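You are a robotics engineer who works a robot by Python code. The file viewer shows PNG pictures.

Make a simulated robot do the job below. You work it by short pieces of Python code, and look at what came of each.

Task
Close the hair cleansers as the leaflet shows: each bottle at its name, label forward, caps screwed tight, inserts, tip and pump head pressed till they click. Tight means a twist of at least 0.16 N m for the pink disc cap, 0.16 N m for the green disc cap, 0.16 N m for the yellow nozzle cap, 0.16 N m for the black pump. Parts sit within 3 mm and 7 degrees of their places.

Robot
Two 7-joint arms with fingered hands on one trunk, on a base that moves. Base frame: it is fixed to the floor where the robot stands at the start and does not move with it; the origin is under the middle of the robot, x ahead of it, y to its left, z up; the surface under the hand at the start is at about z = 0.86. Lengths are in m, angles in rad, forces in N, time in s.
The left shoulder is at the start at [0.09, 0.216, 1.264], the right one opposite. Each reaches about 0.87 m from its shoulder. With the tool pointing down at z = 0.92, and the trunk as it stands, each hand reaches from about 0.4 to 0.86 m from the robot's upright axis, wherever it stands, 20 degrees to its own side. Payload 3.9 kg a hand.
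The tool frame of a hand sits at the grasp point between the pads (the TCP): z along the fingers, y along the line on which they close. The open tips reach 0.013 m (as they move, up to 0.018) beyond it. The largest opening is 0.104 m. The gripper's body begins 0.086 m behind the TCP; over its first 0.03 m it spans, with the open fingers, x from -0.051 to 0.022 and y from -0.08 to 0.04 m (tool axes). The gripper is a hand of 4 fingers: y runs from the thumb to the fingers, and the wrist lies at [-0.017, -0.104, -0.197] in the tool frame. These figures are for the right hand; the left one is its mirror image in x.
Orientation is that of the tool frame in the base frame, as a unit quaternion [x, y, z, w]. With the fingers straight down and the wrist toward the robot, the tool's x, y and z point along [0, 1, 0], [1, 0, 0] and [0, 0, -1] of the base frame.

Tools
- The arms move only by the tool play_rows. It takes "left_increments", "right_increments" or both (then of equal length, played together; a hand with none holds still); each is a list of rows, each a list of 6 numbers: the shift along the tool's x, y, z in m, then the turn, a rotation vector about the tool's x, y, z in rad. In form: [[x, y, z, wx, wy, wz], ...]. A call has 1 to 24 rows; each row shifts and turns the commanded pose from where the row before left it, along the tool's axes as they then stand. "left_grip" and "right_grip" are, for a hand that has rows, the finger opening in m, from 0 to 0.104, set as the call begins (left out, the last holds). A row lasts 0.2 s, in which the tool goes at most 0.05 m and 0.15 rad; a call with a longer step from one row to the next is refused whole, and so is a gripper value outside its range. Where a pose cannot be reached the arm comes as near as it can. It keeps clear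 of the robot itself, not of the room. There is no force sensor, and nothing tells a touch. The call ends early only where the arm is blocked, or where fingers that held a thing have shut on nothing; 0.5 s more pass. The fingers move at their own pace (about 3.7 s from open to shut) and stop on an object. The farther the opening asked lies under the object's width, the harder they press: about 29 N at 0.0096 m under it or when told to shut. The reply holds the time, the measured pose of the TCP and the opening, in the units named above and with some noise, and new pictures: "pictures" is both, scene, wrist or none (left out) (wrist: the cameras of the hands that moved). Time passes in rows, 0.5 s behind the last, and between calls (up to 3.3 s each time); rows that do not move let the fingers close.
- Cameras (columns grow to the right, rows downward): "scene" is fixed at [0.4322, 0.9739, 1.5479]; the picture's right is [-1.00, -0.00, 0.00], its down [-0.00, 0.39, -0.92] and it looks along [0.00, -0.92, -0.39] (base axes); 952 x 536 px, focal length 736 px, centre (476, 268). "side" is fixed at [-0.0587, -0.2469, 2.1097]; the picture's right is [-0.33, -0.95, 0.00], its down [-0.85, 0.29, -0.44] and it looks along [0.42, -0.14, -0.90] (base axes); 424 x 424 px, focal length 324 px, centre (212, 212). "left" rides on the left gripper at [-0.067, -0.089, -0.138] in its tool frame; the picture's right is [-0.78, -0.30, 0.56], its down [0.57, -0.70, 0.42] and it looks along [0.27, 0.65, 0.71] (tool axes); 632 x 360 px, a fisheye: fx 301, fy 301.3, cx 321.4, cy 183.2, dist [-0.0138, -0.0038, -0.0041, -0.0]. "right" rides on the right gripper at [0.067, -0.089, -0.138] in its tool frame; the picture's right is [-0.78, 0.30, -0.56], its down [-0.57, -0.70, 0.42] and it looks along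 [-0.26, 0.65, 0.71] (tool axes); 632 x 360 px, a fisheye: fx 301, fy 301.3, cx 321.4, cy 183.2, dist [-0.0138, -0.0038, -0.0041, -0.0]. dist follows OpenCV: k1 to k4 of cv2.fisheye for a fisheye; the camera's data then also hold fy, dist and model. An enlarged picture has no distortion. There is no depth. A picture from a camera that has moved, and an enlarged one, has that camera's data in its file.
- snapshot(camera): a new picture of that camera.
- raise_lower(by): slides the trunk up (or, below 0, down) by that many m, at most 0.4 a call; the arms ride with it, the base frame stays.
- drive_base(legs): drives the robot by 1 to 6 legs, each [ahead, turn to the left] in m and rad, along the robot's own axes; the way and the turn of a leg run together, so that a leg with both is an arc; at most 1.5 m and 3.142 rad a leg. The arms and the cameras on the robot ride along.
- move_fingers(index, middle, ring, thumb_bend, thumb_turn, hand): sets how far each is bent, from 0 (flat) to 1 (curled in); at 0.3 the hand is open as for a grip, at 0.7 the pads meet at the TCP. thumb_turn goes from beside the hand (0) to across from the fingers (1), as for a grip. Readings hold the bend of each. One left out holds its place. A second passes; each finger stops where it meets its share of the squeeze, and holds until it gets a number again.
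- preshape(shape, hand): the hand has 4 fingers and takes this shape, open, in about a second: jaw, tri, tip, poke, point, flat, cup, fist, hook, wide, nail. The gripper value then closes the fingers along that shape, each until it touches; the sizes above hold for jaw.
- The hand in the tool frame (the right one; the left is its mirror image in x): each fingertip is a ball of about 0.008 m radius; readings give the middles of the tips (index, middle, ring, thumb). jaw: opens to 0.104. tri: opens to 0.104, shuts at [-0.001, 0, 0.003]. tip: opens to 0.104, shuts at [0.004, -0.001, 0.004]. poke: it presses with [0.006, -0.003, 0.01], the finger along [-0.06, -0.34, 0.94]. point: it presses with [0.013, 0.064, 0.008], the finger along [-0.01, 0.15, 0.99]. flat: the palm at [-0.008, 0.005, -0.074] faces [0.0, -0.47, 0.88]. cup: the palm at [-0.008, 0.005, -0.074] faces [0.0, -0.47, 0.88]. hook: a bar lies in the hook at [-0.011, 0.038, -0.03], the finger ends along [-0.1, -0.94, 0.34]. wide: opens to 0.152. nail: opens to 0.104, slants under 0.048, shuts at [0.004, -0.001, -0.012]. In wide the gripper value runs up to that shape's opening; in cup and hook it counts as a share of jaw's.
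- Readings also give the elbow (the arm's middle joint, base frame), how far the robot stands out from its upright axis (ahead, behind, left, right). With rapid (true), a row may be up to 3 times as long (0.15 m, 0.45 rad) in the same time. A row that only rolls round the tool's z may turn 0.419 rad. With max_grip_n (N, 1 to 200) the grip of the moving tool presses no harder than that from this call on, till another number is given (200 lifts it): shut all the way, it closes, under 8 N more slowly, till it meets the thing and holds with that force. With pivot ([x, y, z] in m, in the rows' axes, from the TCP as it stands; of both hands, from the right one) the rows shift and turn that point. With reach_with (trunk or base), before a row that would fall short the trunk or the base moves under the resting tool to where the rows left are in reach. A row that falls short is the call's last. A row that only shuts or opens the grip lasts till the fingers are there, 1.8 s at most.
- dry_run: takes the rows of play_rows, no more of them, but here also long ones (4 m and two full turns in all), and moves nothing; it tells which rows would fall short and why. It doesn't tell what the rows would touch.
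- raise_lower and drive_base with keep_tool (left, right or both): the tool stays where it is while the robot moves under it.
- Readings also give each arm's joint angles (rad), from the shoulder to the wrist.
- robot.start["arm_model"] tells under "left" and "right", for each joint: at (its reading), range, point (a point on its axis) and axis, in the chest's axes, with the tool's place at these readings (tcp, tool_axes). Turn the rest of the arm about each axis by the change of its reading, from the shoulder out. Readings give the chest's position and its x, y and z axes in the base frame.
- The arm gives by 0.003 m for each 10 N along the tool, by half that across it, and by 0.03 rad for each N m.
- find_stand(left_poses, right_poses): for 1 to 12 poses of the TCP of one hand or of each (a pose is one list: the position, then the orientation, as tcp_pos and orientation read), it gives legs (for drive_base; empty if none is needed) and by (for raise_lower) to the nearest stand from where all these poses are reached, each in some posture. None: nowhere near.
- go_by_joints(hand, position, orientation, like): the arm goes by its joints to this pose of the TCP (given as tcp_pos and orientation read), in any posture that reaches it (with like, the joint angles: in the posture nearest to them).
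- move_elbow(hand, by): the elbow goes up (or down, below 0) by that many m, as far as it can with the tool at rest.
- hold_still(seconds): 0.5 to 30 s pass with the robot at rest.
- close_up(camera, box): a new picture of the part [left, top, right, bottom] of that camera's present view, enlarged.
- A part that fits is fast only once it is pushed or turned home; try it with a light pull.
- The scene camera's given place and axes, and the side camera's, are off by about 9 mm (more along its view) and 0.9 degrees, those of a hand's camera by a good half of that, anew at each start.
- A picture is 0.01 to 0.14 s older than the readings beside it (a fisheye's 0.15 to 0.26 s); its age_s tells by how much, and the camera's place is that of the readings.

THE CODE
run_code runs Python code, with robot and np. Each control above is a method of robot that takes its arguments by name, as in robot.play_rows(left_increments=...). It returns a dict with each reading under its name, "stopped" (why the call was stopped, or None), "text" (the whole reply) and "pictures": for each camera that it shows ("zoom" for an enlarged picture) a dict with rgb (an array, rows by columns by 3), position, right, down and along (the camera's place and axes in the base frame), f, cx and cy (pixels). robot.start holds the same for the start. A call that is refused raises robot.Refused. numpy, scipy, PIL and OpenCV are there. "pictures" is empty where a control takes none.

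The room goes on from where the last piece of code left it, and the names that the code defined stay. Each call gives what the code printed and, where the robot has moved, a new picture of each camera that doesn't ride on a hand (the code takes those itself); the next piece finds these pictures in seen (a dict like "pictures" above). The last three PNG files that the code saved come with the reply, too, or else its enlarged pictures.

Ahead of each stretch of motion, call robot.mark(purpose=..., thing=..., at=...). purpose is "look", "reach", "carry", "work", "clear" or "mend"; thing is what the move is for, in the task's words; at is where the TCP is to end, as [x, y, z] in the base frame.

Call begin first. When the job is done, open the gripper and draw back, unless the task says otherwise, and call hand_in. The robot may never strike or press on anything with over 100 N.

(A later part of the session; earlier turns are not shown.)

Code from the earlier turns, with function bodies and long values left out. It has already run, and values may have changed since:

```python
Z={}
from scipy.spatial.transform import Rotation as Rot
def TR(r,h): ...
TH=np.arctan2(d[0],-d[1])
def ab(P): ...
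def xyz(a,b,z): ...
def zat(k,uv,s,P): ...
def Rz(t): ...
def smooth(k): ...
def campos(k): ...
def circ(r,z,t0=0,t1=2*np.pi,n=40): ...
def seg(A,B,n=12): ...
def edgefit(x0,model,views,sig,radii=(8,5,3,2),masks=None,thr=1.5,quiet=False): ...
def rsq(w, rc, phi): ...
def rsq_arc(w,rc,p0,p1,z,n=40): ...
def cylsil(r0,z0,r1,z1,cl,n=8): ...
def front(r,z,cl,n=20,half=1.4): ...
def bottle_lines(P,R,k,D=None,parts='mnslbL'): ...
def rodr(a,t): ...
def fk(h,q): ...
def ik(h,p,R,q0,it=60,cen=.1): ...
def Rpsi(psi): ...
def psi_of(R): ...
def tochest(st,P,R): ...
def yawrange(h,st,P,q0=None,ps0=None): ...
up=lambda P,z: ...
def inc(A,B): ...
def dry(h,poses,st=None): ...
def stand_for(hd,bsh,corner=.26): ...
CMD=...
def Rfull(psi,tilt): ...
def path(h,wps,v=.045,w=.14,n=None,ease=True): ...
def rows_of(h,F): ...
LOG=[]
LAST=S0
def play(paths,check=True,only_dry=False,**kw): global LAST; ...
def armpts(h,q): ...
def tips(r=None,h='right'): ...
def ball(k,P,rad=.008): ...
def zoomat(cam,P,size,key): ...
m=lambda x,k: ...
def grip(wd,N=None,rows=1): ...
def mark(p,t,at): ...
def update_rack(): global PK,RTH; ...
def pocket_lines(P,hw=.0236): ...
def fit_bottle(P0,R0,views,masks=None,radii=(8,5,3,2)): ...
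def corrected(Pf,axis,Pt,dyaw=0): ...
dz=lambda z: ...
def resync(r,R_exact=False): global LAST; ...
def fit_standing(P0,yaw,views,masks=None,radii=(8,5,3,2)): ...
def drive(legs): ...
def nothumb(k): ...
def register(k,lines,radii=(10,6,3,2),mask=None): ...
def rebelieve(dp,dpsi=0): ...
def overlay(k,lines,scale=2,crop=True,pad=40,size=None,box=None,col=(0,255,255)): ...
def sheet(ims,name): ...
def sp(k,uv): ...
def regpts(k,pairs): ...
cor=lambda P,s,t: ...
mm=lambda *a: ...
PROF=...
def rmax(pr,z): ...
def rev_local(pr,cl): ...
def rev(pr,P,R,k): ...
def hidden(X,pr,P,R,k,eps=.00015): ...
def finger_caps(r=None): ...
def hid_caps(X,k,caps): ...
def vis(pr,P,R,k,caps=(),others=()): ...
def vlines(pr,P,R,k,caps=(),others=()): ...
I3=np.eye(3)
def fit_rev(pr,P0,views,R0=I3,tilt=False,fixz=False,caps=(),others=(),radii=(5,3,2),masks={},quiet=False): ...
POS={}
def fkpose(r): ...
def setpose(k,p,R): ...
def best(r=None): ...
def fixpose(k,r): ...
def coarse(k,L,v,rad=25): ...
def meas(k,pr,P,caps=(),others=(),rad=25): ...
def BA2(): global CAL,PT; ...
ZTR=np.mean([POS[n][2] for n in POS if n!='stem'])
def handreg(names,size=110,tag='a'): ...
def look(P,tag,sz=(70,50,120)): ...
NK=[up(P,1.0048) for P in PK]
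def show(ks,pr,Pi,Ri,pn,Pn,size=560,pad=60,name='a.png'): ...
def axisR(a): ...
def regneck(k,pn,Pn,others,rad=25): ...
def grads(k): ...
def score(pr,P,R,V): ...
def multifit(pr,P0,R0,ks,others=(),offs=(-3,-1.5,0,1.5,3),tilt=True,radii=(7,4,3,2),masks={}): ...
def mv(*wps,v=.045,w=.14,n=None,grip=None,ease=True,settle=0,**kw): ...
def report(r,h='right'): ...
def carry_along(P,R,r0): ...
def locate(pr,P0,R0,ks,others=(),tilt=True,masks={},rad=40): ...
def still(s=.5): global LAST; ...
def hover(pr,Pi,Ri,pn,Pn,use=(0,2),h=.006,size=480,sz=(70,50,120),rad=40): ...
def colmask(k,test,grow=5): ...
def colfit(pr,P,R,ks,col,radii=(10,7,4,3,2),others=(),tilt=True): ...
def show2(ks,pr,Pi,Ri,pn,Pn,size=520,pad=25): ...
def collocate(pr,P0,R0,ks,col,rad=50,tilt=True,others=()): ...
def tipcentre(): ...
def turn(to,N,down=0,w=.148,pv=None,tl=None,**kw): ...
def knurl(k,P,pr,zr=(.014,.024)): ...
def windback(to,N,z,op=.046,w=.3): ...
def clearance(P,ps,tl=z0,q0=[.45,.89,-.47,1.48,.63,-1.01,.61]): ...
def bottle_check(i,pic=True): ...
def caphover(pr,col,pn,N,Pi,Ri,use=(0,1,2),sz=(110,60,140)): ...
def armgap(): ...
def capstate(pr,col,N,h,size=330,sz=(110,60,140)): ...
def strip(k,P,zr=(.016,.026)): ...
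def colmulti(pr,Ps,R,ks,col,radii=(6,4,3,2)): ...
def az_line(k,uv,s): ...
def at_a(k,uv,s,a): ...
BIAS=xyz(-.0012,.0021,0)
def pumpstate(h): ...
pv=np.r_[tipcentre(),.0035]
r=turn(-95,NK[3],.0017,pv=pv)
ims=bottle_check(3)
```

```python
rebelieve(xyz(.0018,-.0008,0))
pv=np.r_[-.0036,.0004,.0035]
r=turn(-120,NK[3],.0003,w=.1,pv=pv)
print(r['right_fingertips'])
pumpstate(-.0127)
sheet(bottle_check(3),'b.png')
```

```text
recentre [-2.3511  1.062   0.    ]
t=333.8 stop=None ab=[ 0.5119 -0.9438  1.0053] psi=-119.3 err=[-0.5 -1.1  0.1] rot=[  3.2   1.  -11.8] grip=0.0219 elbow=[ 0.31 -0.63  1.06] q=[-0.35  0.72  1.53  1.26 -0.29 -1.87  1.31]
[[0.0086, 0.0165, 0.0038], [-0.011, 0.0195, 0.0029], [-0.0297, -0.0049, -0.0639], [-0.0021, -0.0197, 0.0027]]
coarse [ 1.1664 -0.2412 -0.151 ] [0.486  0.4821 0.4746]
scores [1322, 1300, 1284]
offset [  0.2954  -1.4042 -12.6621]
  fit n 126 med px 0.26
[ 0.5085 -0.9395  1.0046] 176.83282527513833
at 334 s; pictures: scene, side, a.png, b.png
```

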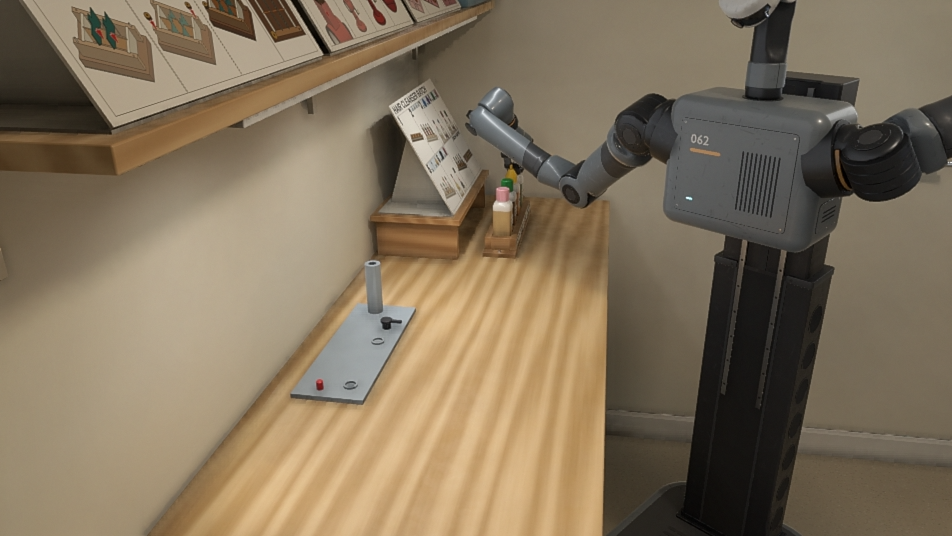

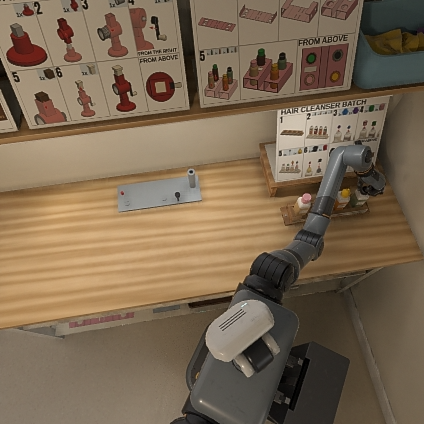

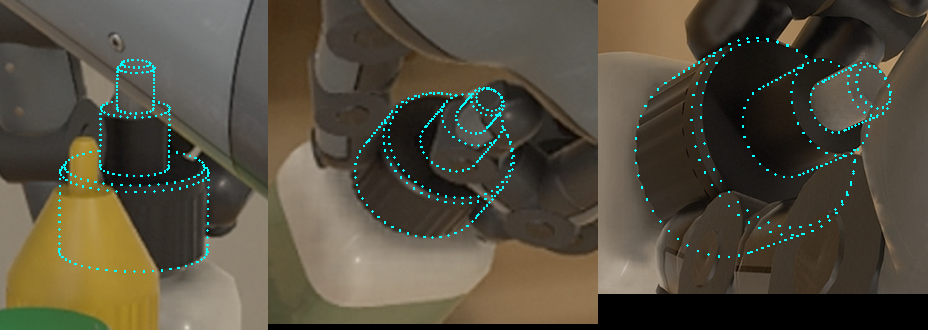

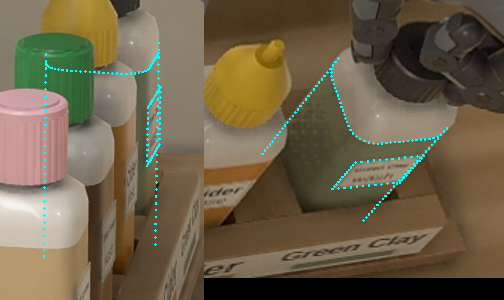

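```python
r=turn(-135,NK[3],.0001,w=.09,pv=pv)
print(r['right_fingertips'])
RT=r
pumpstate(-.0127)
sheet(bottle_check(3),'b.png')
```

```text
recentre [0. 0. 0.]
t=334.7 stop=None ab=[ 0.5123 -0.9444  1.0053] psi=-134.3 err=[ 0.4 -1.   0.2] rot=[ -1.8   0.3 -11.7] grip=0.0218 elbow=[ 0.33 -0.63  1.08] q=[-0.31  0.83  1.54  1.08 -0.35 -1.95  1.52]
[[0.0081, 0.0166, 0.003], [-0.0109, 0.0202, 0.0027], [-0.0297, -0.0049, -0.0639], [-0.0021, -0.0197, 0.0027]]
coarse [ 0.4379 -0.087  -1.6849] [1.1065 0.537  1.3745]
scores [1239, 1235, 1205]
offset [  0.3652  -0.7598 -14.3194]
  fit n 131 med px 0.3
[ 0.508  -0.9391  1.0046] 177.06292721224006
at 335 s; pictures: scene, side, a.png, b.png
```

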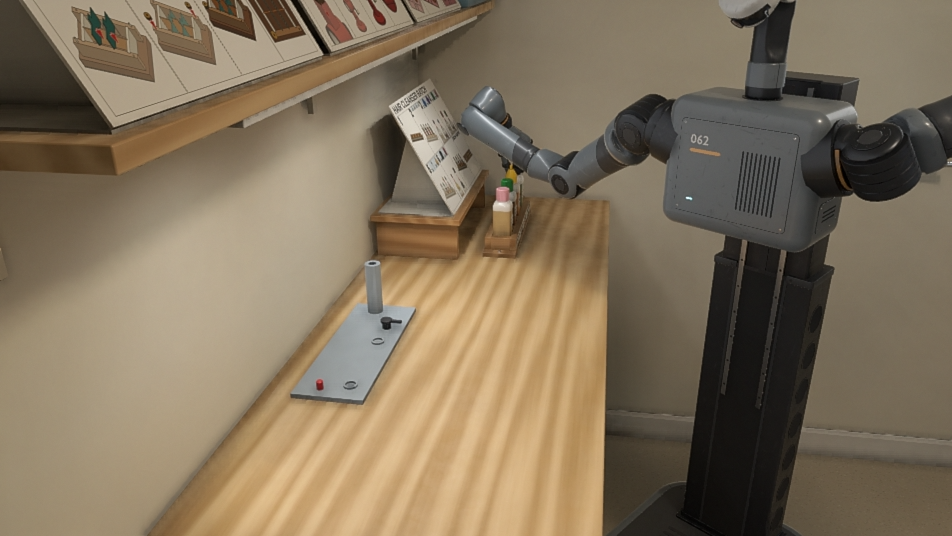

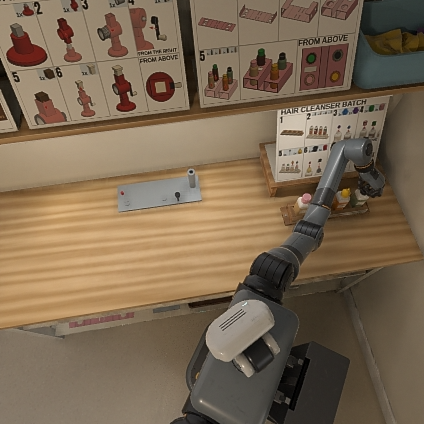

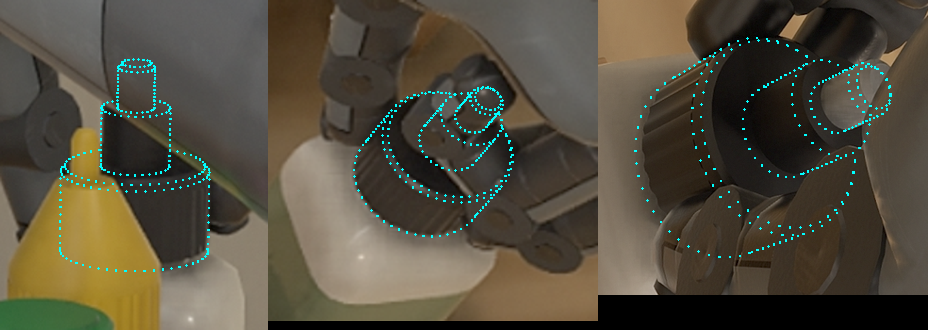

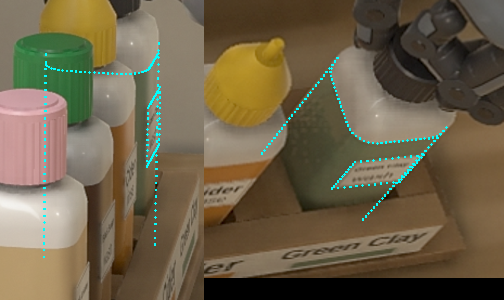

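```python
r=turn(-145,NK[3],0,w=.09,pv=pv)
print(r['right_fingertips'])
RT=r
mark('clear','black pump',up(NK[3],1.007))
r2=grip(.05)
for f in (lambda r:TR(r,'right'),fkpose):
    print('springback',Rot.from_matrix(f(RT)[1].T@f(r2)[1]).as_rotvec()*1000)
pumpstate(-.0127)
sheet(bottle_check(3),'b.png')
```

```text
recentre [0. 0. 0.]
t=335.6 stop=None ab=[ 0.5091 -0.9461  1.0057] psi=-145.1 err=[-2.4 -2.2  0.6] rot=[-4.4  1.7  1.2] grip=0.018 elbow=[ 0.35 -0.64  1.1 ] q=[-0.29  0.92  1.56  0.93 -0.38 -2.    1.68]
[[0.0087, 0.008, 0.0007], [-0.0108, 0.0186, 0.0021], [-0.03, -0.0035, -0.0644], [0.0106, -0.0059, 0.0002]]
t=337.2 stop=None ab=[ 0.5101 -0.9438  1.0051] psi=-144.9 err=[-1.4  0.1 -0. ] rot=[-3.7  2.6 -1.3] grip=0.0507 elbow=[ 0.35 -0.64  1.1 ] q=[-0.29  0.91  1.56  0.94 -0.38 -2.    1.68]
   tips [[0.0111, 0.0335, 0.0043], [-0.0108, 0.0331, 0.0035], [-0.03, -0.0072, -0.054], [0.0006, -0.0334, 0.0027]]
springback [ 0.004   0.004  -2.7602]
springback [ 1.4264  1.7665 -2.3385]
coarse [-0.5645  2.3515 -0.7397] [0.4727 0.5859 0.2955]
scores [1842, 1835, 1685]
offset [  0.5091  -1.7699 -13.261 ]
  fit n 127 med px 0.24
[ 0.5078 -0.9398  1.0046] 179.6431724694146
at 337 s; pictures: scene, side, a.png, b.png
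```

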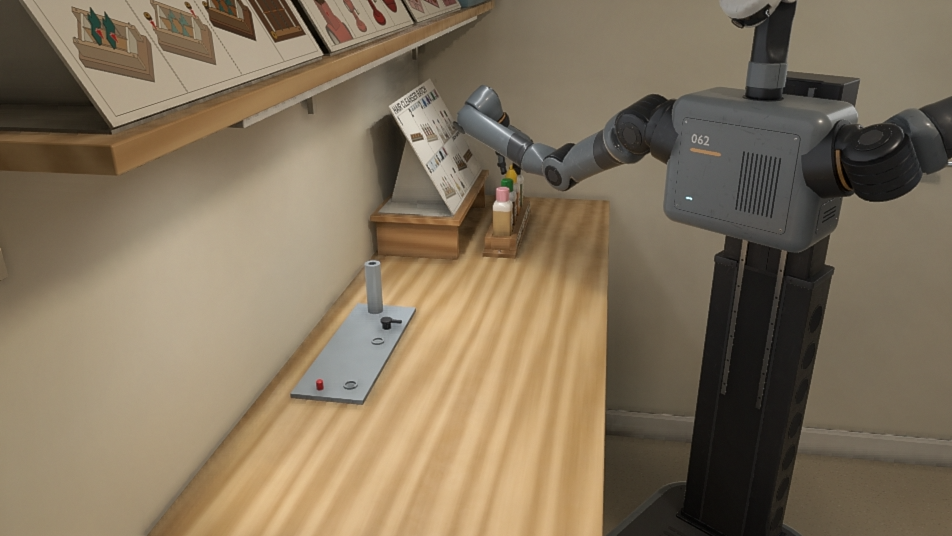

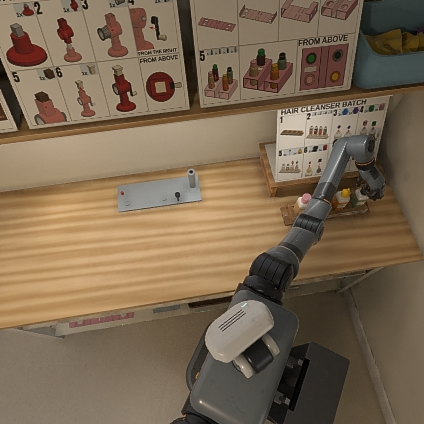

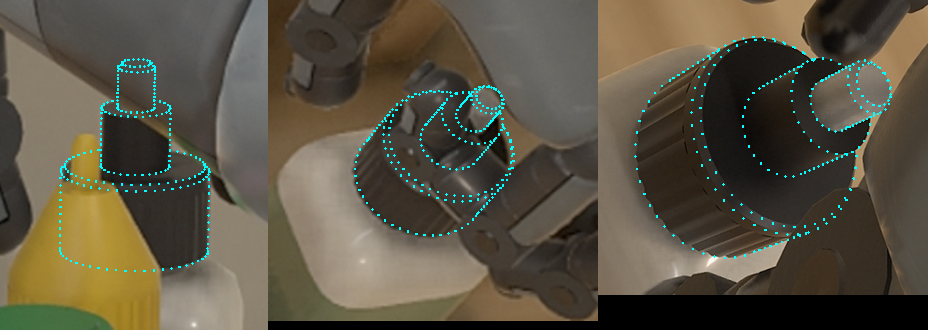

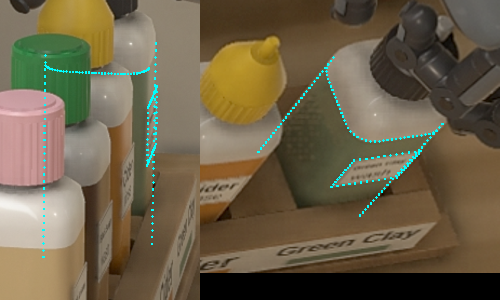

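```python
ims=[]
for i in range(4):
    try:
        o=bottle_check(i);ims.append(o[1]);print(i,'was',ab(NK[i]))
    except Exception as e: print(i,e)
sheet(ims,'a.png')
zoomat('side',NK[1]-dz(.1),130,'si_x');zoomat('scene',NK[0]-dz(.09),130,'sc_x')
from PIL import Image
Image.fromarray(Z['si_x']['rgb']).resize((800,800),Image.LANCZOS).save('b.png');Image.fromarray(Z['sc_x']['rgb']).save('c.png')
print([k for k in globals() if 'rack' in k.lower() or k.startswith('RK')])
```

```text
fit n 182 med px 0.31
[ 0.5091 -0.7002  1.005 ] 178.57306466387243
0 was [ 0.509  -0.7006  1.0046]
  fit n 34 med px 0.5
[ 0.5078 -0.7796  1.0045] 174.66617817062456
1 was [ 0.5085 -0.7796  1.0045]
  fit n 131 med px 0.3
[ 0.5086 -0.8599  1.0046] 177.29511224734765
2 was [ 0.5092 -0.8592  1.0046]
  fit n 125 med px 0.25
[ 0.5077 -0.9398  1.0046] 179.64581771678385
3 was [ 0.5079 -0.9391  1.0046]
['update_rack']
at 337 s; pictures: a.png, b.png, c.png
```

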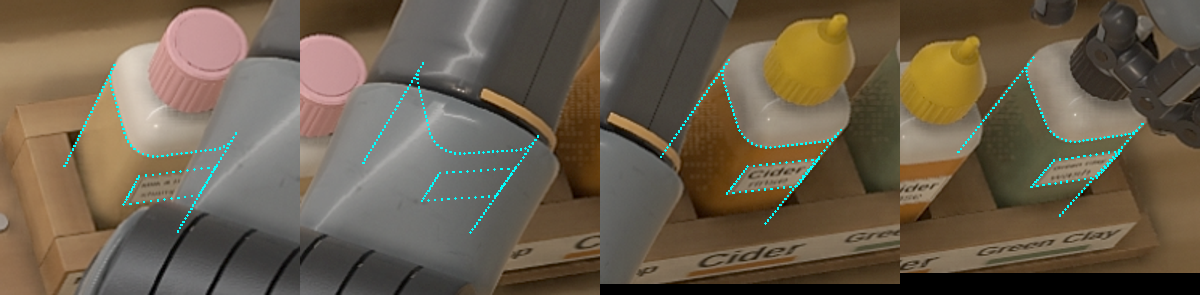

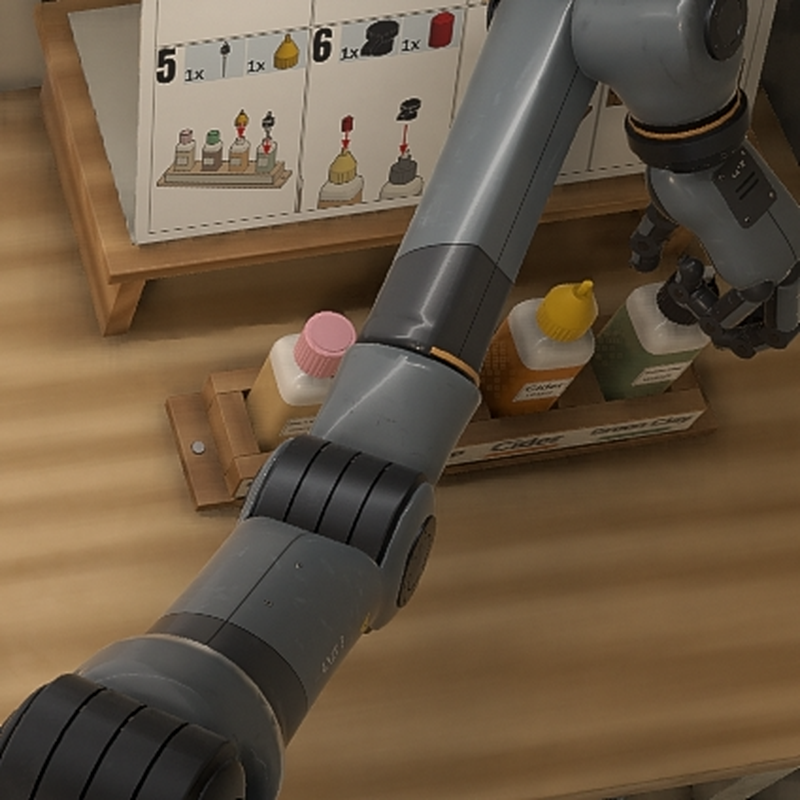

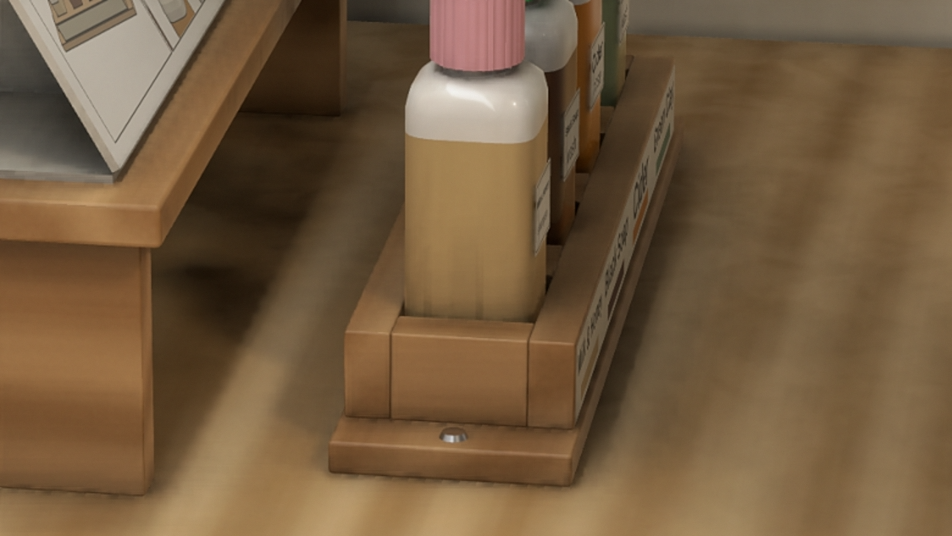

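```python
e=best()[0]-CMD['right'][0];print(ab(e)*1000)
rebelieve(up(e,0)*.8)
NK[3]=xyz(.5078,-.9397,1.0046)
mark('mend','black pump',up(NK[3],1.0058))
windback(-45,NK[3],1.0058,op=.05) if False else None
p=up(NK[3]-BIAS-Rpsi(-45)@[-.0008,0,0],1.0058)
play({'right':np.array([np.r_[p,s,0,0,0] for s in np.linspace(-138,-45,7)]+[np.r_[p,-45,0,0,0]])})
pumpstate(-.0127)
ks=['r_n'];Z['r_n']['position']
P,R_=locate(PROF['pump'],NK[3]-dz(.0127),I3,['r_n'],rad=14,tilt=False)
pb,Rb=best();print('collar in tool',Rb.T@(P-BIAS-pb)*1000)
sheet([overlay('r_n',vlines(PROF['pump'],P,I3,'r_n'),size=430,pad=60)],'b.png')
```

```text
[-1.3953  0.1333 -0.0066]
t=339.9 stop=None ab=[ 0.5101 -0.9394  1.0056] psi=-45.0 err=[ 0.5  1.9 -0.2] rot=[-3.1  1.5  0.5] grip=0.0507 elbow=[ 0.21 -0.66  1.04] q=[-0.56  0.44  1.66  1.66  0.44 -1.48  0.19]
coarse [-0.7337  0.3805  1.8508] [1.8209 3.0666 1.4197]
scores [909, 804, 779]
offset [  0.7936   1.3348 -12.6542]
coarse [-47.6749 407.3082 505.3817] [0.]
scores [181, 180, 179]
collar in tool [ 237.2779 -301.1342 -463.1708]
at 340 s; pictures: scene, side, a.png, b.png
```

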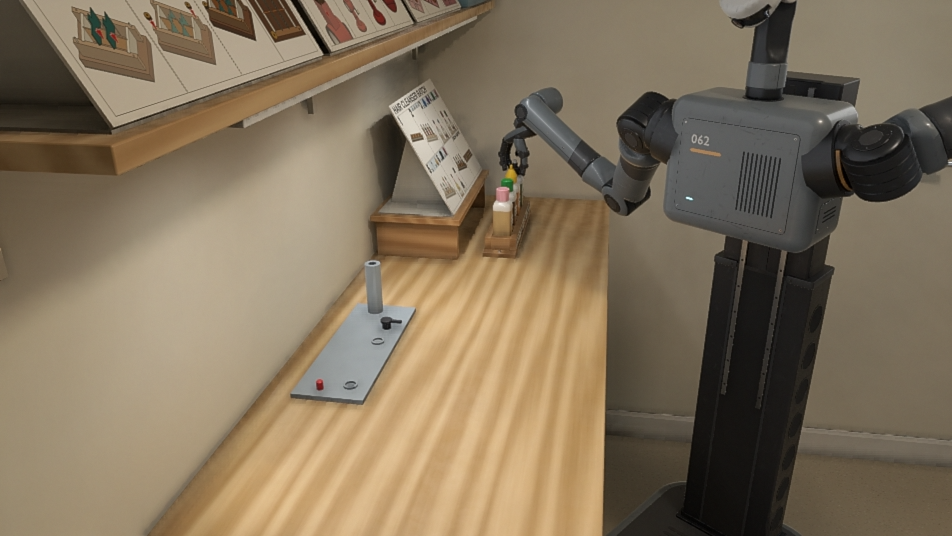

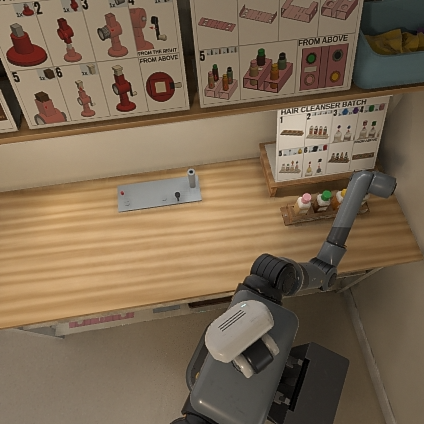

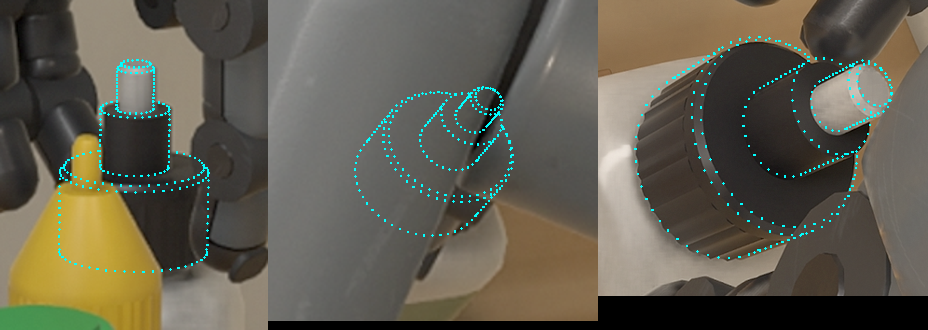

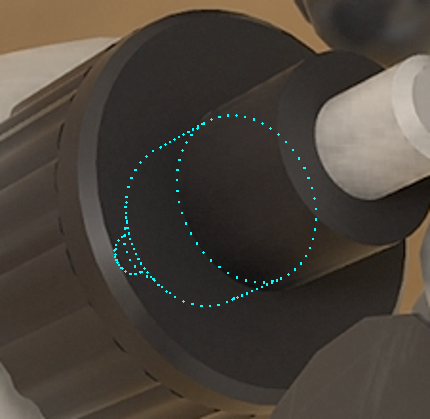

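```python
zoomat('scene',NK[3]-dz(.005),60,'sc_rib0')
RG=grip(0,24,2);print(tipcentre())
pv=np.r_[tipcentre(),.0035]
c_=CMD['right'][0]+CMD['right'][1]@pv
NP=c_+BIAS   # turn about the centre as gripped
r=turn(-59,NP,0,w=.085,pv=pv)
print(r['right_fingertips'],tipcentre())
RT=r
for f in (lambda r:TR(r,'right'),fkpose):
    print('turned',np.degrees(Rot.from_matrix(f(RG)[1].T@f(r)[1]).as_rotvec()))
pumpstate(-.0127)
sheet(bottle_check(3),'b.png')
```

```text
t=342.0 stop=None ab=[ 0.5101 -0.9393  1.0053] psi=-45.0 err=[ 0.5  1.9 -0.5] rot=[-3.1  1.5  0.5] grip=0.0242 elbow=[ 0.21 -0.65  1.04] q=[-0.56  0.44  1.66  1.66  0.44 -1.48  0.19]
   tips [[0.0089, 0.0201, 0.0032], [-0.0108, 0.0202, 0.0029], [-0.0296, -0.007, -0.0613], [0.0002, -0.0201, 0.0018]]
[-0.001   0.0012]
recentre [0. 0. 0.]
t=343.1 stop=None ab=[ 0.5116 -0.9417  1.0056] psi=-58.5 err=[ 1.6 -0.4 -0.2] rot=[-5.2 -4.9 -8.4] grip=0.0226 elbow=[ 0.22 -0.65  1.03] q=[-0.52  0.46  1.62  1.65  0.25 -1.52  0.42]
[[0.0078, 0.0171, 0.0028], [-0.0103, 0.0213, 0.004], [-0.0301, -0.0057, -0.064], [-0.0038, -0.0202, 0.0021]] [-0.0055  0.0008]
turned [-0.1247 -0.4144 13.4897]
turned [-0.0768 -0.4317 13.4886]
coarse [ 1.9537  1.1828 -1.6818] [0.8914 1.3457 1.8333]
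scores [741, 740, 724]
offset [ -0.3025  -1.3956 -12.6456]
  fit n 121 med px 0.44
[ 0.5078 -0.9405  1.0046] 176.87130570168642
at 343 s; pictures: scene, side, a.png, b.png
```

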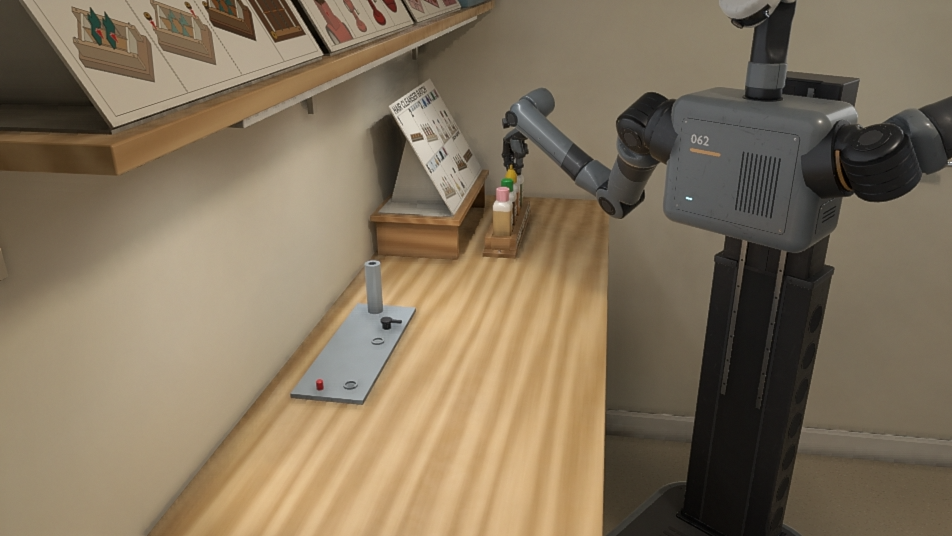

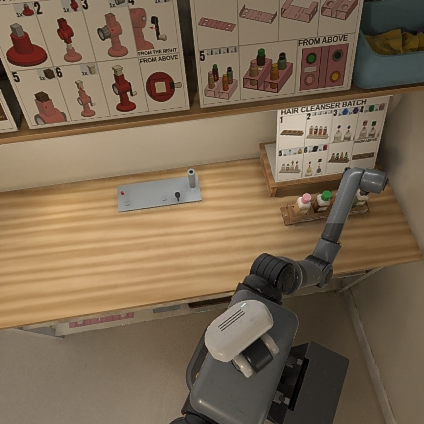

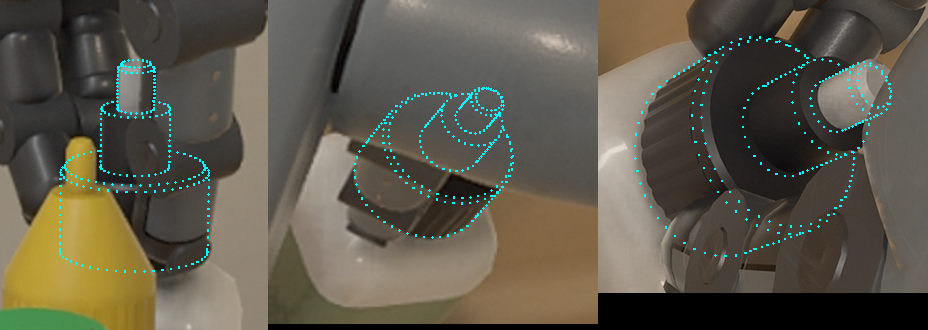

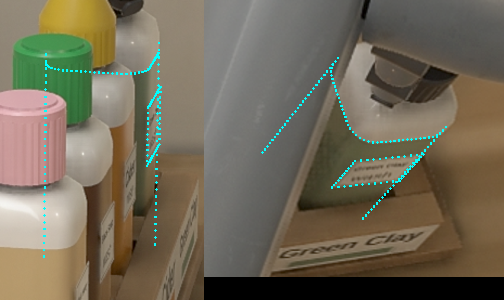

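```python
mark('clear','black pump',up(NK[3],1.0058))
r2=grip(.05)
for f in (lambda r:TR(r,'right'),fkpose):
    print('springback',Rot.from_matrix(f(RT)[1].T@f(r2)[1]).as_rotvec()*1000)
pumpstate(-.0127)
sheet(bottle_check(3),'b.png')
print(PROF['red'],PROF['head'],PROF['yel'],PROF['pump'],ab(POS['red']),ab(POS['head']))
```

```text
t=344.8 stop=None ab=[ 0.5094 -0.9417  1.0058] psi=-58.9 err=[-0.6 -0.5 -0. ] rot=[-2.  -4.8 -1.9] grip=0.0494 elbow=[ 0.22 -0.65  1.04] q=[-0.52  0.46  1.62  1.65  0.25 -1.52  0.43]
   tips [[0.0104, 0.0335, 0.004], [-0.0107, 0.0326, 0.0043], [-0.0291, -0.0064, -0.054], [0.0003, -0.0346, 0.0029]]
springback [1.9818 0.362  6.2634]
springback [ 4.4822 -0.1919  6.8001]
coarse [-0.3871  0.1024 -0.1494] [0.3921 1.1766 1.3007]
scores [1004, 815, 813]
offset [  1.0016  -1.2556 -13.4679]
  fit n 123 med px 0.28
[ 0.5089 -0.9395  1.0046] 177.99680761513937
[[0.006  0.    ]
 [0.006  0.015 ]
 [0.0036 0.017 ]] [[0.009  0.    ]
 [0.009  0.0135]
 [0.012  0.0135]
 [0.012  0.0188]
 [0.011  0.02  ]] [[0.0162 0.    ]
 [0.0162 0.0175]
 [0.006  0.037 ]
 [0.003  0.037 ]
 [0.003  0.0455]
 [0.002  0.047 ]] [[0.0162 0.    ]
 [0.0162 0.0178]
 [0.0153 0.019 ]
 [0.0075 0.019 ]
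 [0.0075 0.032 ]
 [0.004  0.032 ]
 [0.004  0.041 ]
 [0.0032 0.042 ]] [0.7247 0.0261 0.8706] [ 0.6752 -0.2105  0.8706]
at 345 s; pictures: scene, side, a.png, b.png
```

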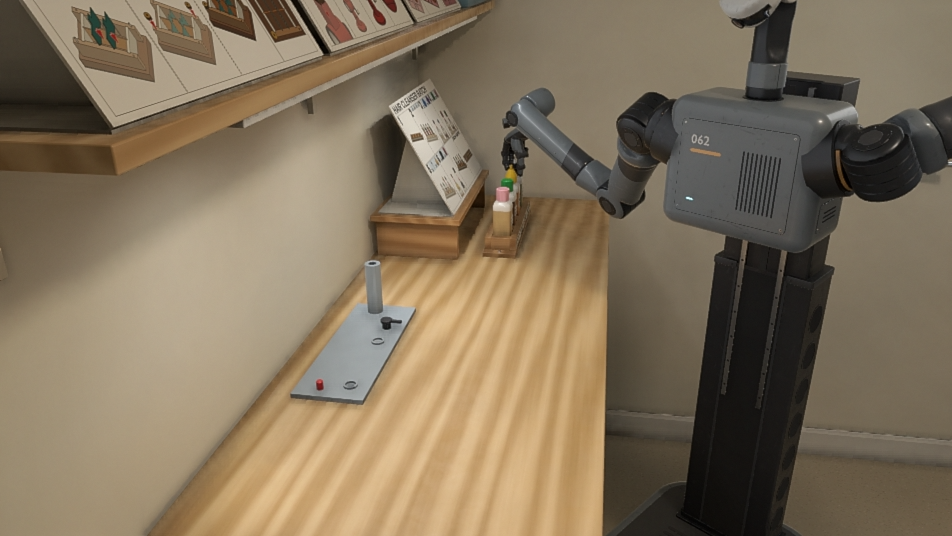

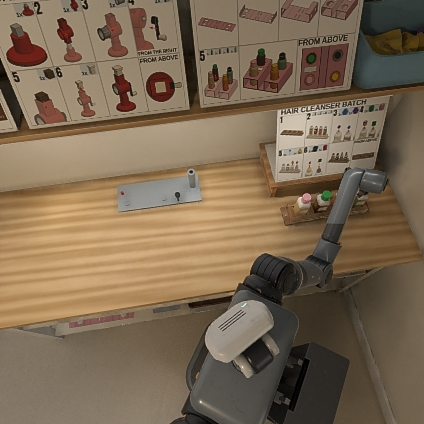

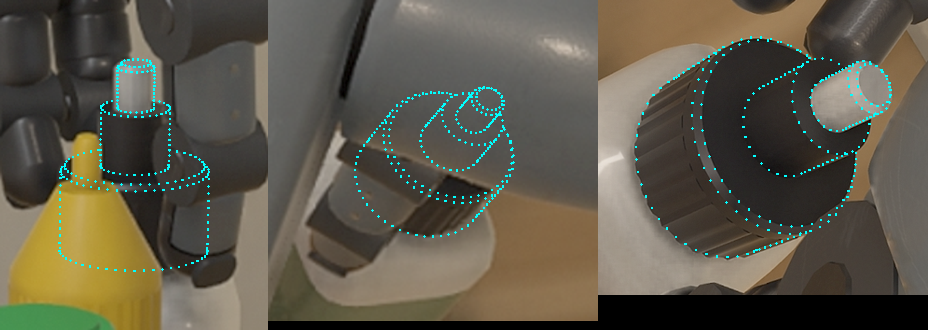

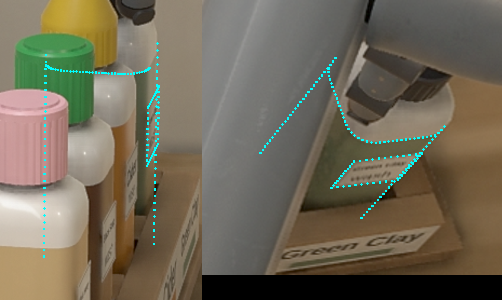

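```python
for r,c in LOG:
    if r['time_s']>190 and 'right_fingertips' in r:
        p,R=best(r);pc,Rc=c['right'];T=np.array(r['right_fingertips'])
        y=Rc[:,1];ps=np.degrees(np.arctan2(y[1],y[0])-TH)
        print(f"{r['time_s']:.1f} ab={ab(pc).round(3)} psi={ps:.0f} rot={(Rot.from_matrix(Rc.T@R).as_rotvec()*1000).round(1)} errtool={(Rc.T@(p-pc)*1000).round(1)} w={r['right_grip_width']} idx={(T[0,:2]*1000).round(1)} mid={(T[1,:2]*1000).round(1)} th={(T[3,:2]*1000).round(1)}")
```

```text
216.3 ab=[ 0.51  -0.784  1.011] psi=-92 rot=[-0.4  5.3 -6.2] errtool=[ 1.3  0.3 -0.5] w=0.0457 idx=[ 9.3 31.2] mid=[-10.9  30.7] th=[  0.6 -31.9]
219.2 ab=[ 0.509 -0.782  1.012] psi=95 rot=[ 0.2 -0.7 -6.8] errtool=[-0.5 -0.4  0. ] w=0.0457 idx=[10.1 30.2] mid=[-10.9  30.7] th=[  0.6 -31.9]
221.2 ab=[ 0.509 -0.782  1.012] psi=95 rot=[ 3.4  0.1 -1.1] errtool=[ 0.4 -1.  -0. ] w=0.0222 idx=[ 8.3 18.1] mid=[-11.6  18.1] th=[  0.1 -21.7]
225.2 ab=[ 0.511 -0.781  1.01 ] psi=-50 rot=[-1.4  3.9  2.2] errtool=[-0.1  0.1 -0.8] w=0.022 idx=[ 8.3 18.1] mid=[-11.6  18.1] th=[  0.6 -21.2]
227.0 ab=[ 0.511 -0.782  1.01 ] psi=-93 rot=[-5.8  1.  -8.3] errtool=[ 1.3  0.3 -0.6] w=0.0204 idx=[ 8.1 17.5] mid=[-10.8  19.2] th=[ -4.  -22.3]
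228.9 ab=[ 0.511 -0.782  1.01 ] psi=-93 rot=[-0.4  2.   2.6] errtool=[-0.4  1.3 -0.9] w=0.0454 idx=[10.1 30.6] mid=[-11.1  30. ] th=[  1.5 -31.5]
230.4 ab=[ 0.51  -0.781  1.01 ] psi=-25 rot=[-5.2  1.9  0.4] errtool=[-0.6  0.2  0.8] w=0.0455 idx=[10.1 30.6] mid=[-11.7  31.4] th=[  1.5 -31.5]
232.3 ab=[ 0.51  -0.781  1.01 ] psi=-25 rot=[-5.1  2.7  3.5] errtool=[-1.   0.1  0.8] w=0.0204 idx=[ 7.8 19.2] mid=[-11.4  18.2] th=[ -1.3 -20.4]
233.1 ab=[ 0.51  -0.781  1.01 ] psi=-33 rot=[ 0.8 -0.8 -3.2] errtool=[-0.3  0.7  0.4] w=0.0195 idx=[ 8.4 17.7] mid=[-11.4  18.2] th=[ -3.6 -20.8]
234.1 ab=[ 0.51  -0.781  1.01 ] psi=-42 rot=[-3.7 -0.4 -9.4] errtool=[-1.4  0.4  0.8] w=0.0196 idx=[ 8.4 17.7] mid=[-11.4  18.2] th=[ -4.  -21.4]
235.0 ab=[ 0.51  -0.781  1.01 ] psi=-48 rot=[-2.5 -1.7 -9.1] errtool=[-0.6  0.6  0.5] w=0.0202 idx=[ 8.4 17.7] mid=[-11.4  18.2] th=[  0.2 -20.4]
236.4 ab=[ 0.51  -0.781  1.01 ] psi=-48 rot=[-1.9 -4.5  1.8] errtool=[-1.1  0.3  0.8] w=0.0495 idx=[ 9.8 32.1] mid=[-10.9  32.9] th=[  0.3 -34.3]
240.9 ab=[ 0.675 -0.116  0.916] psi=15 rot=[-1.5 -3.9  2.6] errtool=[-0.5 -0.2  0.6] w=0.0495 idx=[ 9.8 32.1] mid=[-10.9  32.9] th=[  0.3 -34.3]
242.6 ab=[ 0.675 -0.116  0.885] psi=15 rot=[-2.4 -2.7  1.8] errtool=[-0.7  0.2  0.9] w=0.0495 idx=[ 9.8 32.1] mid=[-10.9  32.9] th=[  0.3 -34.3]
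244.6 ab=[ 0.675 -0.116  0.885] psi=15 rot=[-2.9 -2.   2.3] errtool=[-0.5  0.4  0.3] w=0.0252 idx=[ 7.8 18.8] mid=[-10.9  17.7] th=[ -0.1 -22.1]
249.5 ab=[ 0.51  -0.86   1.028] psi=85 rot=[-2.9 -0.4 -2. ] errtool=[ 0.9 -0.1 -0.7] w=0.0245 idx=[ 7.8 18.8] mid=[-10.9  17.7] th=[ -0.2 -22.3]
251.4 ab=[ 0.51  -0.862  1.008] psi=85 rot=[ 0.6 -2.6  0.5] errtool=[ 0.6 -0.8 -3. ] w=0.0243 idx=[ 8.  18.4] mid=[-10.9  17.7] th=[ -0.2 -22.3]
257.1 ab=[ 0.511 -0.863  1.008] psi=-105 rot=[-7.3  4.5  7.4] errtool=[ 0.2  2.3 -1.8] w=0.0244 idx=[ 8.  18.4] mid=[-10.9  17.7] th=[  1.3 -21.8]
258.7 ab=[ 0.511 -0.863  1.008] psi=-105 rot=[-7.1  4.2  7.3] errtool=[ 0.3  2.6 -1.1] w=0.0461 idx=[10.3 29.9] mid=[-11.1  31.4] th=[  0.1 -31.6]
261.6 ab=[ 0.51  -0.862  1.01 ] psi=82 rot=[-3.4 -1.8  4.1] errtool=[-0.2 -1.2 -1.2] w=0.0461 idx=[10.3 29.9] mid=[-11.1  31.4] th=[  0.1 -31.6]
263.5 ab=[ 0.51  -0.862  1.01 ] psi=82 rot=[-1.8 -0.4  0.1] errtool=[ 0.1 -1.2 -0.7] w=0.0231 idx=[ 7.9 19.3] mid=[-10.7  18.4] th=[ -0.3 -22.1]
268.5 ab=[ 0.511 -0.862  1.008] psi=-105 rot=[-3.3 -1.9  5.2] errtool=[ 0.2  0.8 -1.2] w=0.0232 idx=[ 7.9 19.3] mid=[-11.8  18. ] th=[ -0.3 -22.1]
270.3 ab=[ 0.511 -0.862  1.008] psi=-105 rot=[-3.  -3.7  1.2] errtool=[ 0.1  1.3 -0.9] w=0.0449 idx=[ 9.4 30.7] mid=[-11.6  30.2] th=[ -0.6 -32.2]
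273.2 ab=[ 0.51  -0.861  1.008] psi=82 rot=[-2.6 -2.4 -2. ] errtool=[-1.3 -1.5 -1. ] w=0.0457 idx=[ 9.4 30.7] mid=[-11.6  30.2] th=[ -0.6 -32.2]
275.3 ab=[ 0.51  -0.861  1.008] psi=82 rot=[-0.2 -0.4  2.8] errtool=[-0.6 -1.9 -0.2] w=0.0225 idx=[ 7.9 19.1] mid=[-11.6  17.2] th=[  0.1 -22. ]
280.2 ab=[ 0.51  -0.861  1.006] psi=-72 rot=[-1.1 -2.1 -1.3] errtool=[-0.4  1.7  0.6] w=0.0222 idx=[ 8.1 17.7] mid=[-11.6  17.2] th=[ -1.9 -21.6]
281.4 ab=[ 0.511 -0.862  1.006] psi=-94 rot=[-2.3  4.8  0.7] errtool=[ 0.3  2.5 -0.1] w=0.0215 idx=[ 8.1 17.7] mid=[-11.2  17.6] th=[ -3.3 -21.4]
282.2 ab=[ 0.511 -0.862  1.006] psi=-105 rot=[ -4.9   4.5 -12.4] errtool=[ 1.2  1.1 -0.6] w=0.0215 idx=[ 8.4 16.9] mid=[-11.3  19.3] th=[ -5.5 -21.2]
284.2 ab=[ 0.511 -0.862  1.006] psi=-105 rot=[-3.8  3.8  3.3] errtool=[ 1.   0.3 -0.4] w=0.0497 idx=[10.3 33.2] mid=[-11.2  33.2] th=[ -0.1 -34.6]
288.6 ab=[ 0.719 -0.28   1.023] psi=5 rot=[ 1.3 -3.5  6.2] errtool=[-0.9  3.7 -0.4] w=0.0502 idx=[10.3 33.2] mid=[-11.2  33.2] th=[ -0.1 -34.6]
290.4 ab=[ 0.719 -0.281  0.993] psi=5 rot=[ 0.3 -2.5 -2. ] errtool=[ 0.1 -0.6  0.9] w=0.0502 idx=[10.3 33.2] mid=[-11.2  33.2] th=[ -0.1 -34.6]
292.5 ab=[ 0.719 -0.281  0.993] psi=5 rot=[ 1.9 -1.4 -2.3] errtool=[ 0.4 -0.7  0.9] w=0.0242 idx=[ 8.5 19.9] mid=[-10.7  18.1] th=[  0.5 -20.1]
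293.5 ab=[ 0.719 -0.281  1.013] psi=5 rot=[-0.2 -0.2 -2.5] errtool=[ 0.1 -0.8 -0.3] w=0.0242 idx=[ 8.5 19.9] mid=[-10.7  18.1] th=[  0.5 -20.1]
295.2 ab=[ 0.719 -0.281  1.111] psi=5 rot=[ 1.8 -1.4 -2.7] errtool=[ 0.7 -0.3  0.2] w=0.0242 idx=[ 8.5 19.9] mid=[-10.7  18.1] th=[  0.5 -20.1]
299.9 ab=[ 0.508 -0.941  1.135] psi=20 rot=[-2.6  1.5 -0.2] errtool=[-0.3  0.6 -0.2] w=0.0251 idx=[ 8.5 19.9] mid=[-10.7  18.1] th=[ -1.6 -21.1]
302.6 ab=[ 0.509 -0.942  1.032] psi=50 rot=[0.9 1.6 4.1] errtool=[ 0.3  0.1 -0.6] w=0.0246 idx=[ 8.5 19.9] mid=[-10.9  18.3] th=[ -0.1 -20.5]
304.5 ab=[ 0.51  -0.942  1.008] psi=50 rot=[ 2.5 -2.6 -2.5] errtool=[-0.2 -0.5 -2.7] w=0.0246 idx=[ 8.5 19.9] mid=[-10.9  18.3] th=[ -0.1 -20.5]
309.1 ab=[ 0.509 -0.941  1.008] psi=-125 rot=[ 1.3  2.8 -1.1] errtool=[ 1.   0.6 -1. ] w=0.0241 idx=[ 8.5 19.9] mid=[-10.9  18.3] th=[ -0.1 -20.5]
310.0 ab=[ 0.509 -0.941  1.007] psi=-145 rot=[3.  0.1 1.4] errtool=[ 1.4  0.1 -0.9] w=0.024 idx=[ 8.5 19.9] mid=[-10.9  18.3] th=[ -0.1 -20.5]
311.4 ab=[ 0.509 -0.941  1.007] psi=-145 rot=[ 2.8 -0.7  0.3] errtool=[0.6 0.  0.6] w=0.0458 idx=[10.5 31.2] mid=[-10.5  31.3] th=[  0.3 -31.1]
314.2 ab=[ 0.509 -0.941  1.01 ] psi=45 rot=[-4.2  2.  -8.1] errtool=[-0.9 -0.7  0.3] w=0.0459 idx=[10.5 31.2] mid=[-10.5  31.3] th=[  0.3 -31.1]
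316.2 ab=[ 0.509 -0.941  1.01 ] psi=45 rot=[-1.6  2.8 -4.4] errtool=[-1.  -0.5  0.2] w=0.0235 idx=[ 7.9 19.7] mid=[-11.5  19.2] th=[  0.2 -20.3]
321.2 ab=[ 0.51  -0.942  1.007] psi=-145 rot=[ 1.6  3.9 -1.6] errtool=[1.3 0.7 0.5] w=0.0224 idx=[ 7.9 19.7] mid=[-11.5  19.2] th=[  0.2 -20.3]
323.1 ab=[ 0.51  -0.942  1.007] psi=-145 rot=[ 0.9  2.  -3.2] errtool=[1.  0.6 0.8] w=0.0458 idx=[10.2 30.6] mid=[-10.6  31.6] th=[  0.2 -32.1]
326.0 ab=[ 0.509 -0.941  1.007] psi=45 rot=[-4.4 -3.1 -7.6] errtool=[-1.   0.1  0.5] w=0.046 idx=[10.2 30.6] mid=[-10.6  31.6] th=[  0.2 -32.1]
328.1 ab=[ 0.509 -0.941  1.007] psi=45 rot=[-1.4 -1.6  0.6] errtool=[-0.8 -0.6  0.5] w=0.0217 idx=[ 7.7 17.8] mid=[-11.   20.3] th=[ -0.9 -20.8]
332.4 ab=[ 0.513 -0.941  1.006] psi=-95 rot=[-3.5 -1.3 -7.8] errtool=[-0.3  1.4  0.3] w=0.0211 idx=[ 7.7 17.8] mid=[-11.   19.5] th=[ -0.1 -19.5]
333.8 ab=[ 0.512 -0.943  1.005] psi=-120 rot=[  3.2   1.  -11.8] errtool=[ 0.1  1.2 -0.1] w=0.0219 idx=[ 8.6 16.5] mid=[-11.   19.5] th=[ -2.1 -19.7]
334.7 ab=[ 0.512 -0.943  1.005] psi=-135 rot=[ -1.8   0.3 -11.7] errtool=[ 1.   0.4 -0.2] w=0.0218 idx=[ 8.1 16.6] mid=[-10.9  20.2] th=[ -2.1 -19.7]
335.6 ab=[ 0.511 -0.944  1.005] psi=-145 rot=[-4.4  1.7  1.2] errtool=[ 0.5  3.2 -0.6] w=0.018 idx=[8.7 8. ] mid=[-10.8  18.6] th=[10.6 -5.9]
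337.2 ab=[ 0.511 -0.944  1.005] psi=-145 rot=[-3.7  2.6 -1.3] errtool=[-0.9  1.1  0. ] w=0.0507 idx=[11.1 33.5] mid=[-10.8  33.1] th=[  0.6 -33.4]
339.9 ab=[ 0.51  -0.941  1.006] psi=-45 rot=[-3.1  1.5  0.5] errtool=[ 1.7 -0.9  0.2] w=0.0507 idx=[11.1 33.5] mid=[-10.8  33.1] th=[  0.6 -33.4]
342.0 ab=[ 0.51  -0.941  1.006] psi=-45 rot=[-3.1  1.5  0.5] errtool=[ 1.7 -1.   0.5] w=0.0242 idx=[ 8.9 20.1] mid=[-10.8  20.2] th=[  0.2 -20.1]
343.1 ab=[ 0.51  -0.941  1.006] psi=-59 rot=[-5.2 -4.9 -8.4] errtool=[1.2 1.2 0.2] w=0.0226 idx=[ 7.8 17.1] mid=[-10.3  21.3] th=[ -3.8 -20.2]
344.8 ab=[ 0.51  -0.941  1.006] psi=-59 rot=[-2.  -4.8 -1.9] errtool=[-0.7  0.1  0. ] w=0.0494 idx=[10.4 33.5] mid=[-10.7  32.6] th=[  0.3 -34.6]
at 345 s; pictures: none, as the robot has not moved
```

```python
for ps in (20,30,35,40,50):
    G=up(POS['red']-Rpsi(ps)@[-.002,.001,0],ZTR+.0145)
    print(ps,dry('right',[(up(CMD['right'][0],1.075),Rpsi(-40)),(xyz(.55,-.7,1.09),Rpsi(-25)),(xyz(.62,-.44,1.07),Rpsi(0)),(xyz(.66,-.2,1.02),Rpsi(20)),(G+dz(.035),Rpsi(ps)),(G,Rpsi(ps))])[:400])
zoomat('scene',POS['red']+dz(.008),50,'sc_r');zoomat('side',POS['red']+dz(.008),30,'si_r')
P,_=fit_rev(PROF['red'],POS['red'],['sc_r','si_r'],fixz=True);print(ab(P),ab(POS['red']))
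zoomat('scene',POS['head']+dz(.01),60,'sc_h');zoomat('side',POS['head']+dz(.01),30,'si_h')
P2,_=fit_rev(PROF['head'],POS['head'],['sc_h','si_h'],fixz=True);print(ab(P2),ab(POS['head']))
sheet([overlay(k,vlines(PROF['red'],P,I3,k),size=330,pad=40) for k in('sc_r','si_r')]+[overlay(k,vlines(PROF['head'],P2,I3,k),size=330,pad=80) for k in('sc_h','si_h')],'a.png')
m=robot.start['arm_model']['right'];p,R,J,A=fk('right',np.array(LAST['right_joint angles']));print(np.linalg.norm(np.diff(J,axis=0),axis=1))
```

```text
20 every row is in reach
30 every row is in reach
35 every row is in reach
40 every row is in reach
50 every row is in reach
  fit n 119 med px 0.57
[0.7249 0.0262 0.8706] [0.7247 0.0261 0.8706]
  fit n 218 med px 0.63
[ 0.6745 -0.2101  0.8706] [ 0.6752 -0.2105  0.8706]
[0.0695 0.0868 0.2046 0.1131 0.2397 0.055 ]
at 345 s; pictures: scene, side, a.png
```

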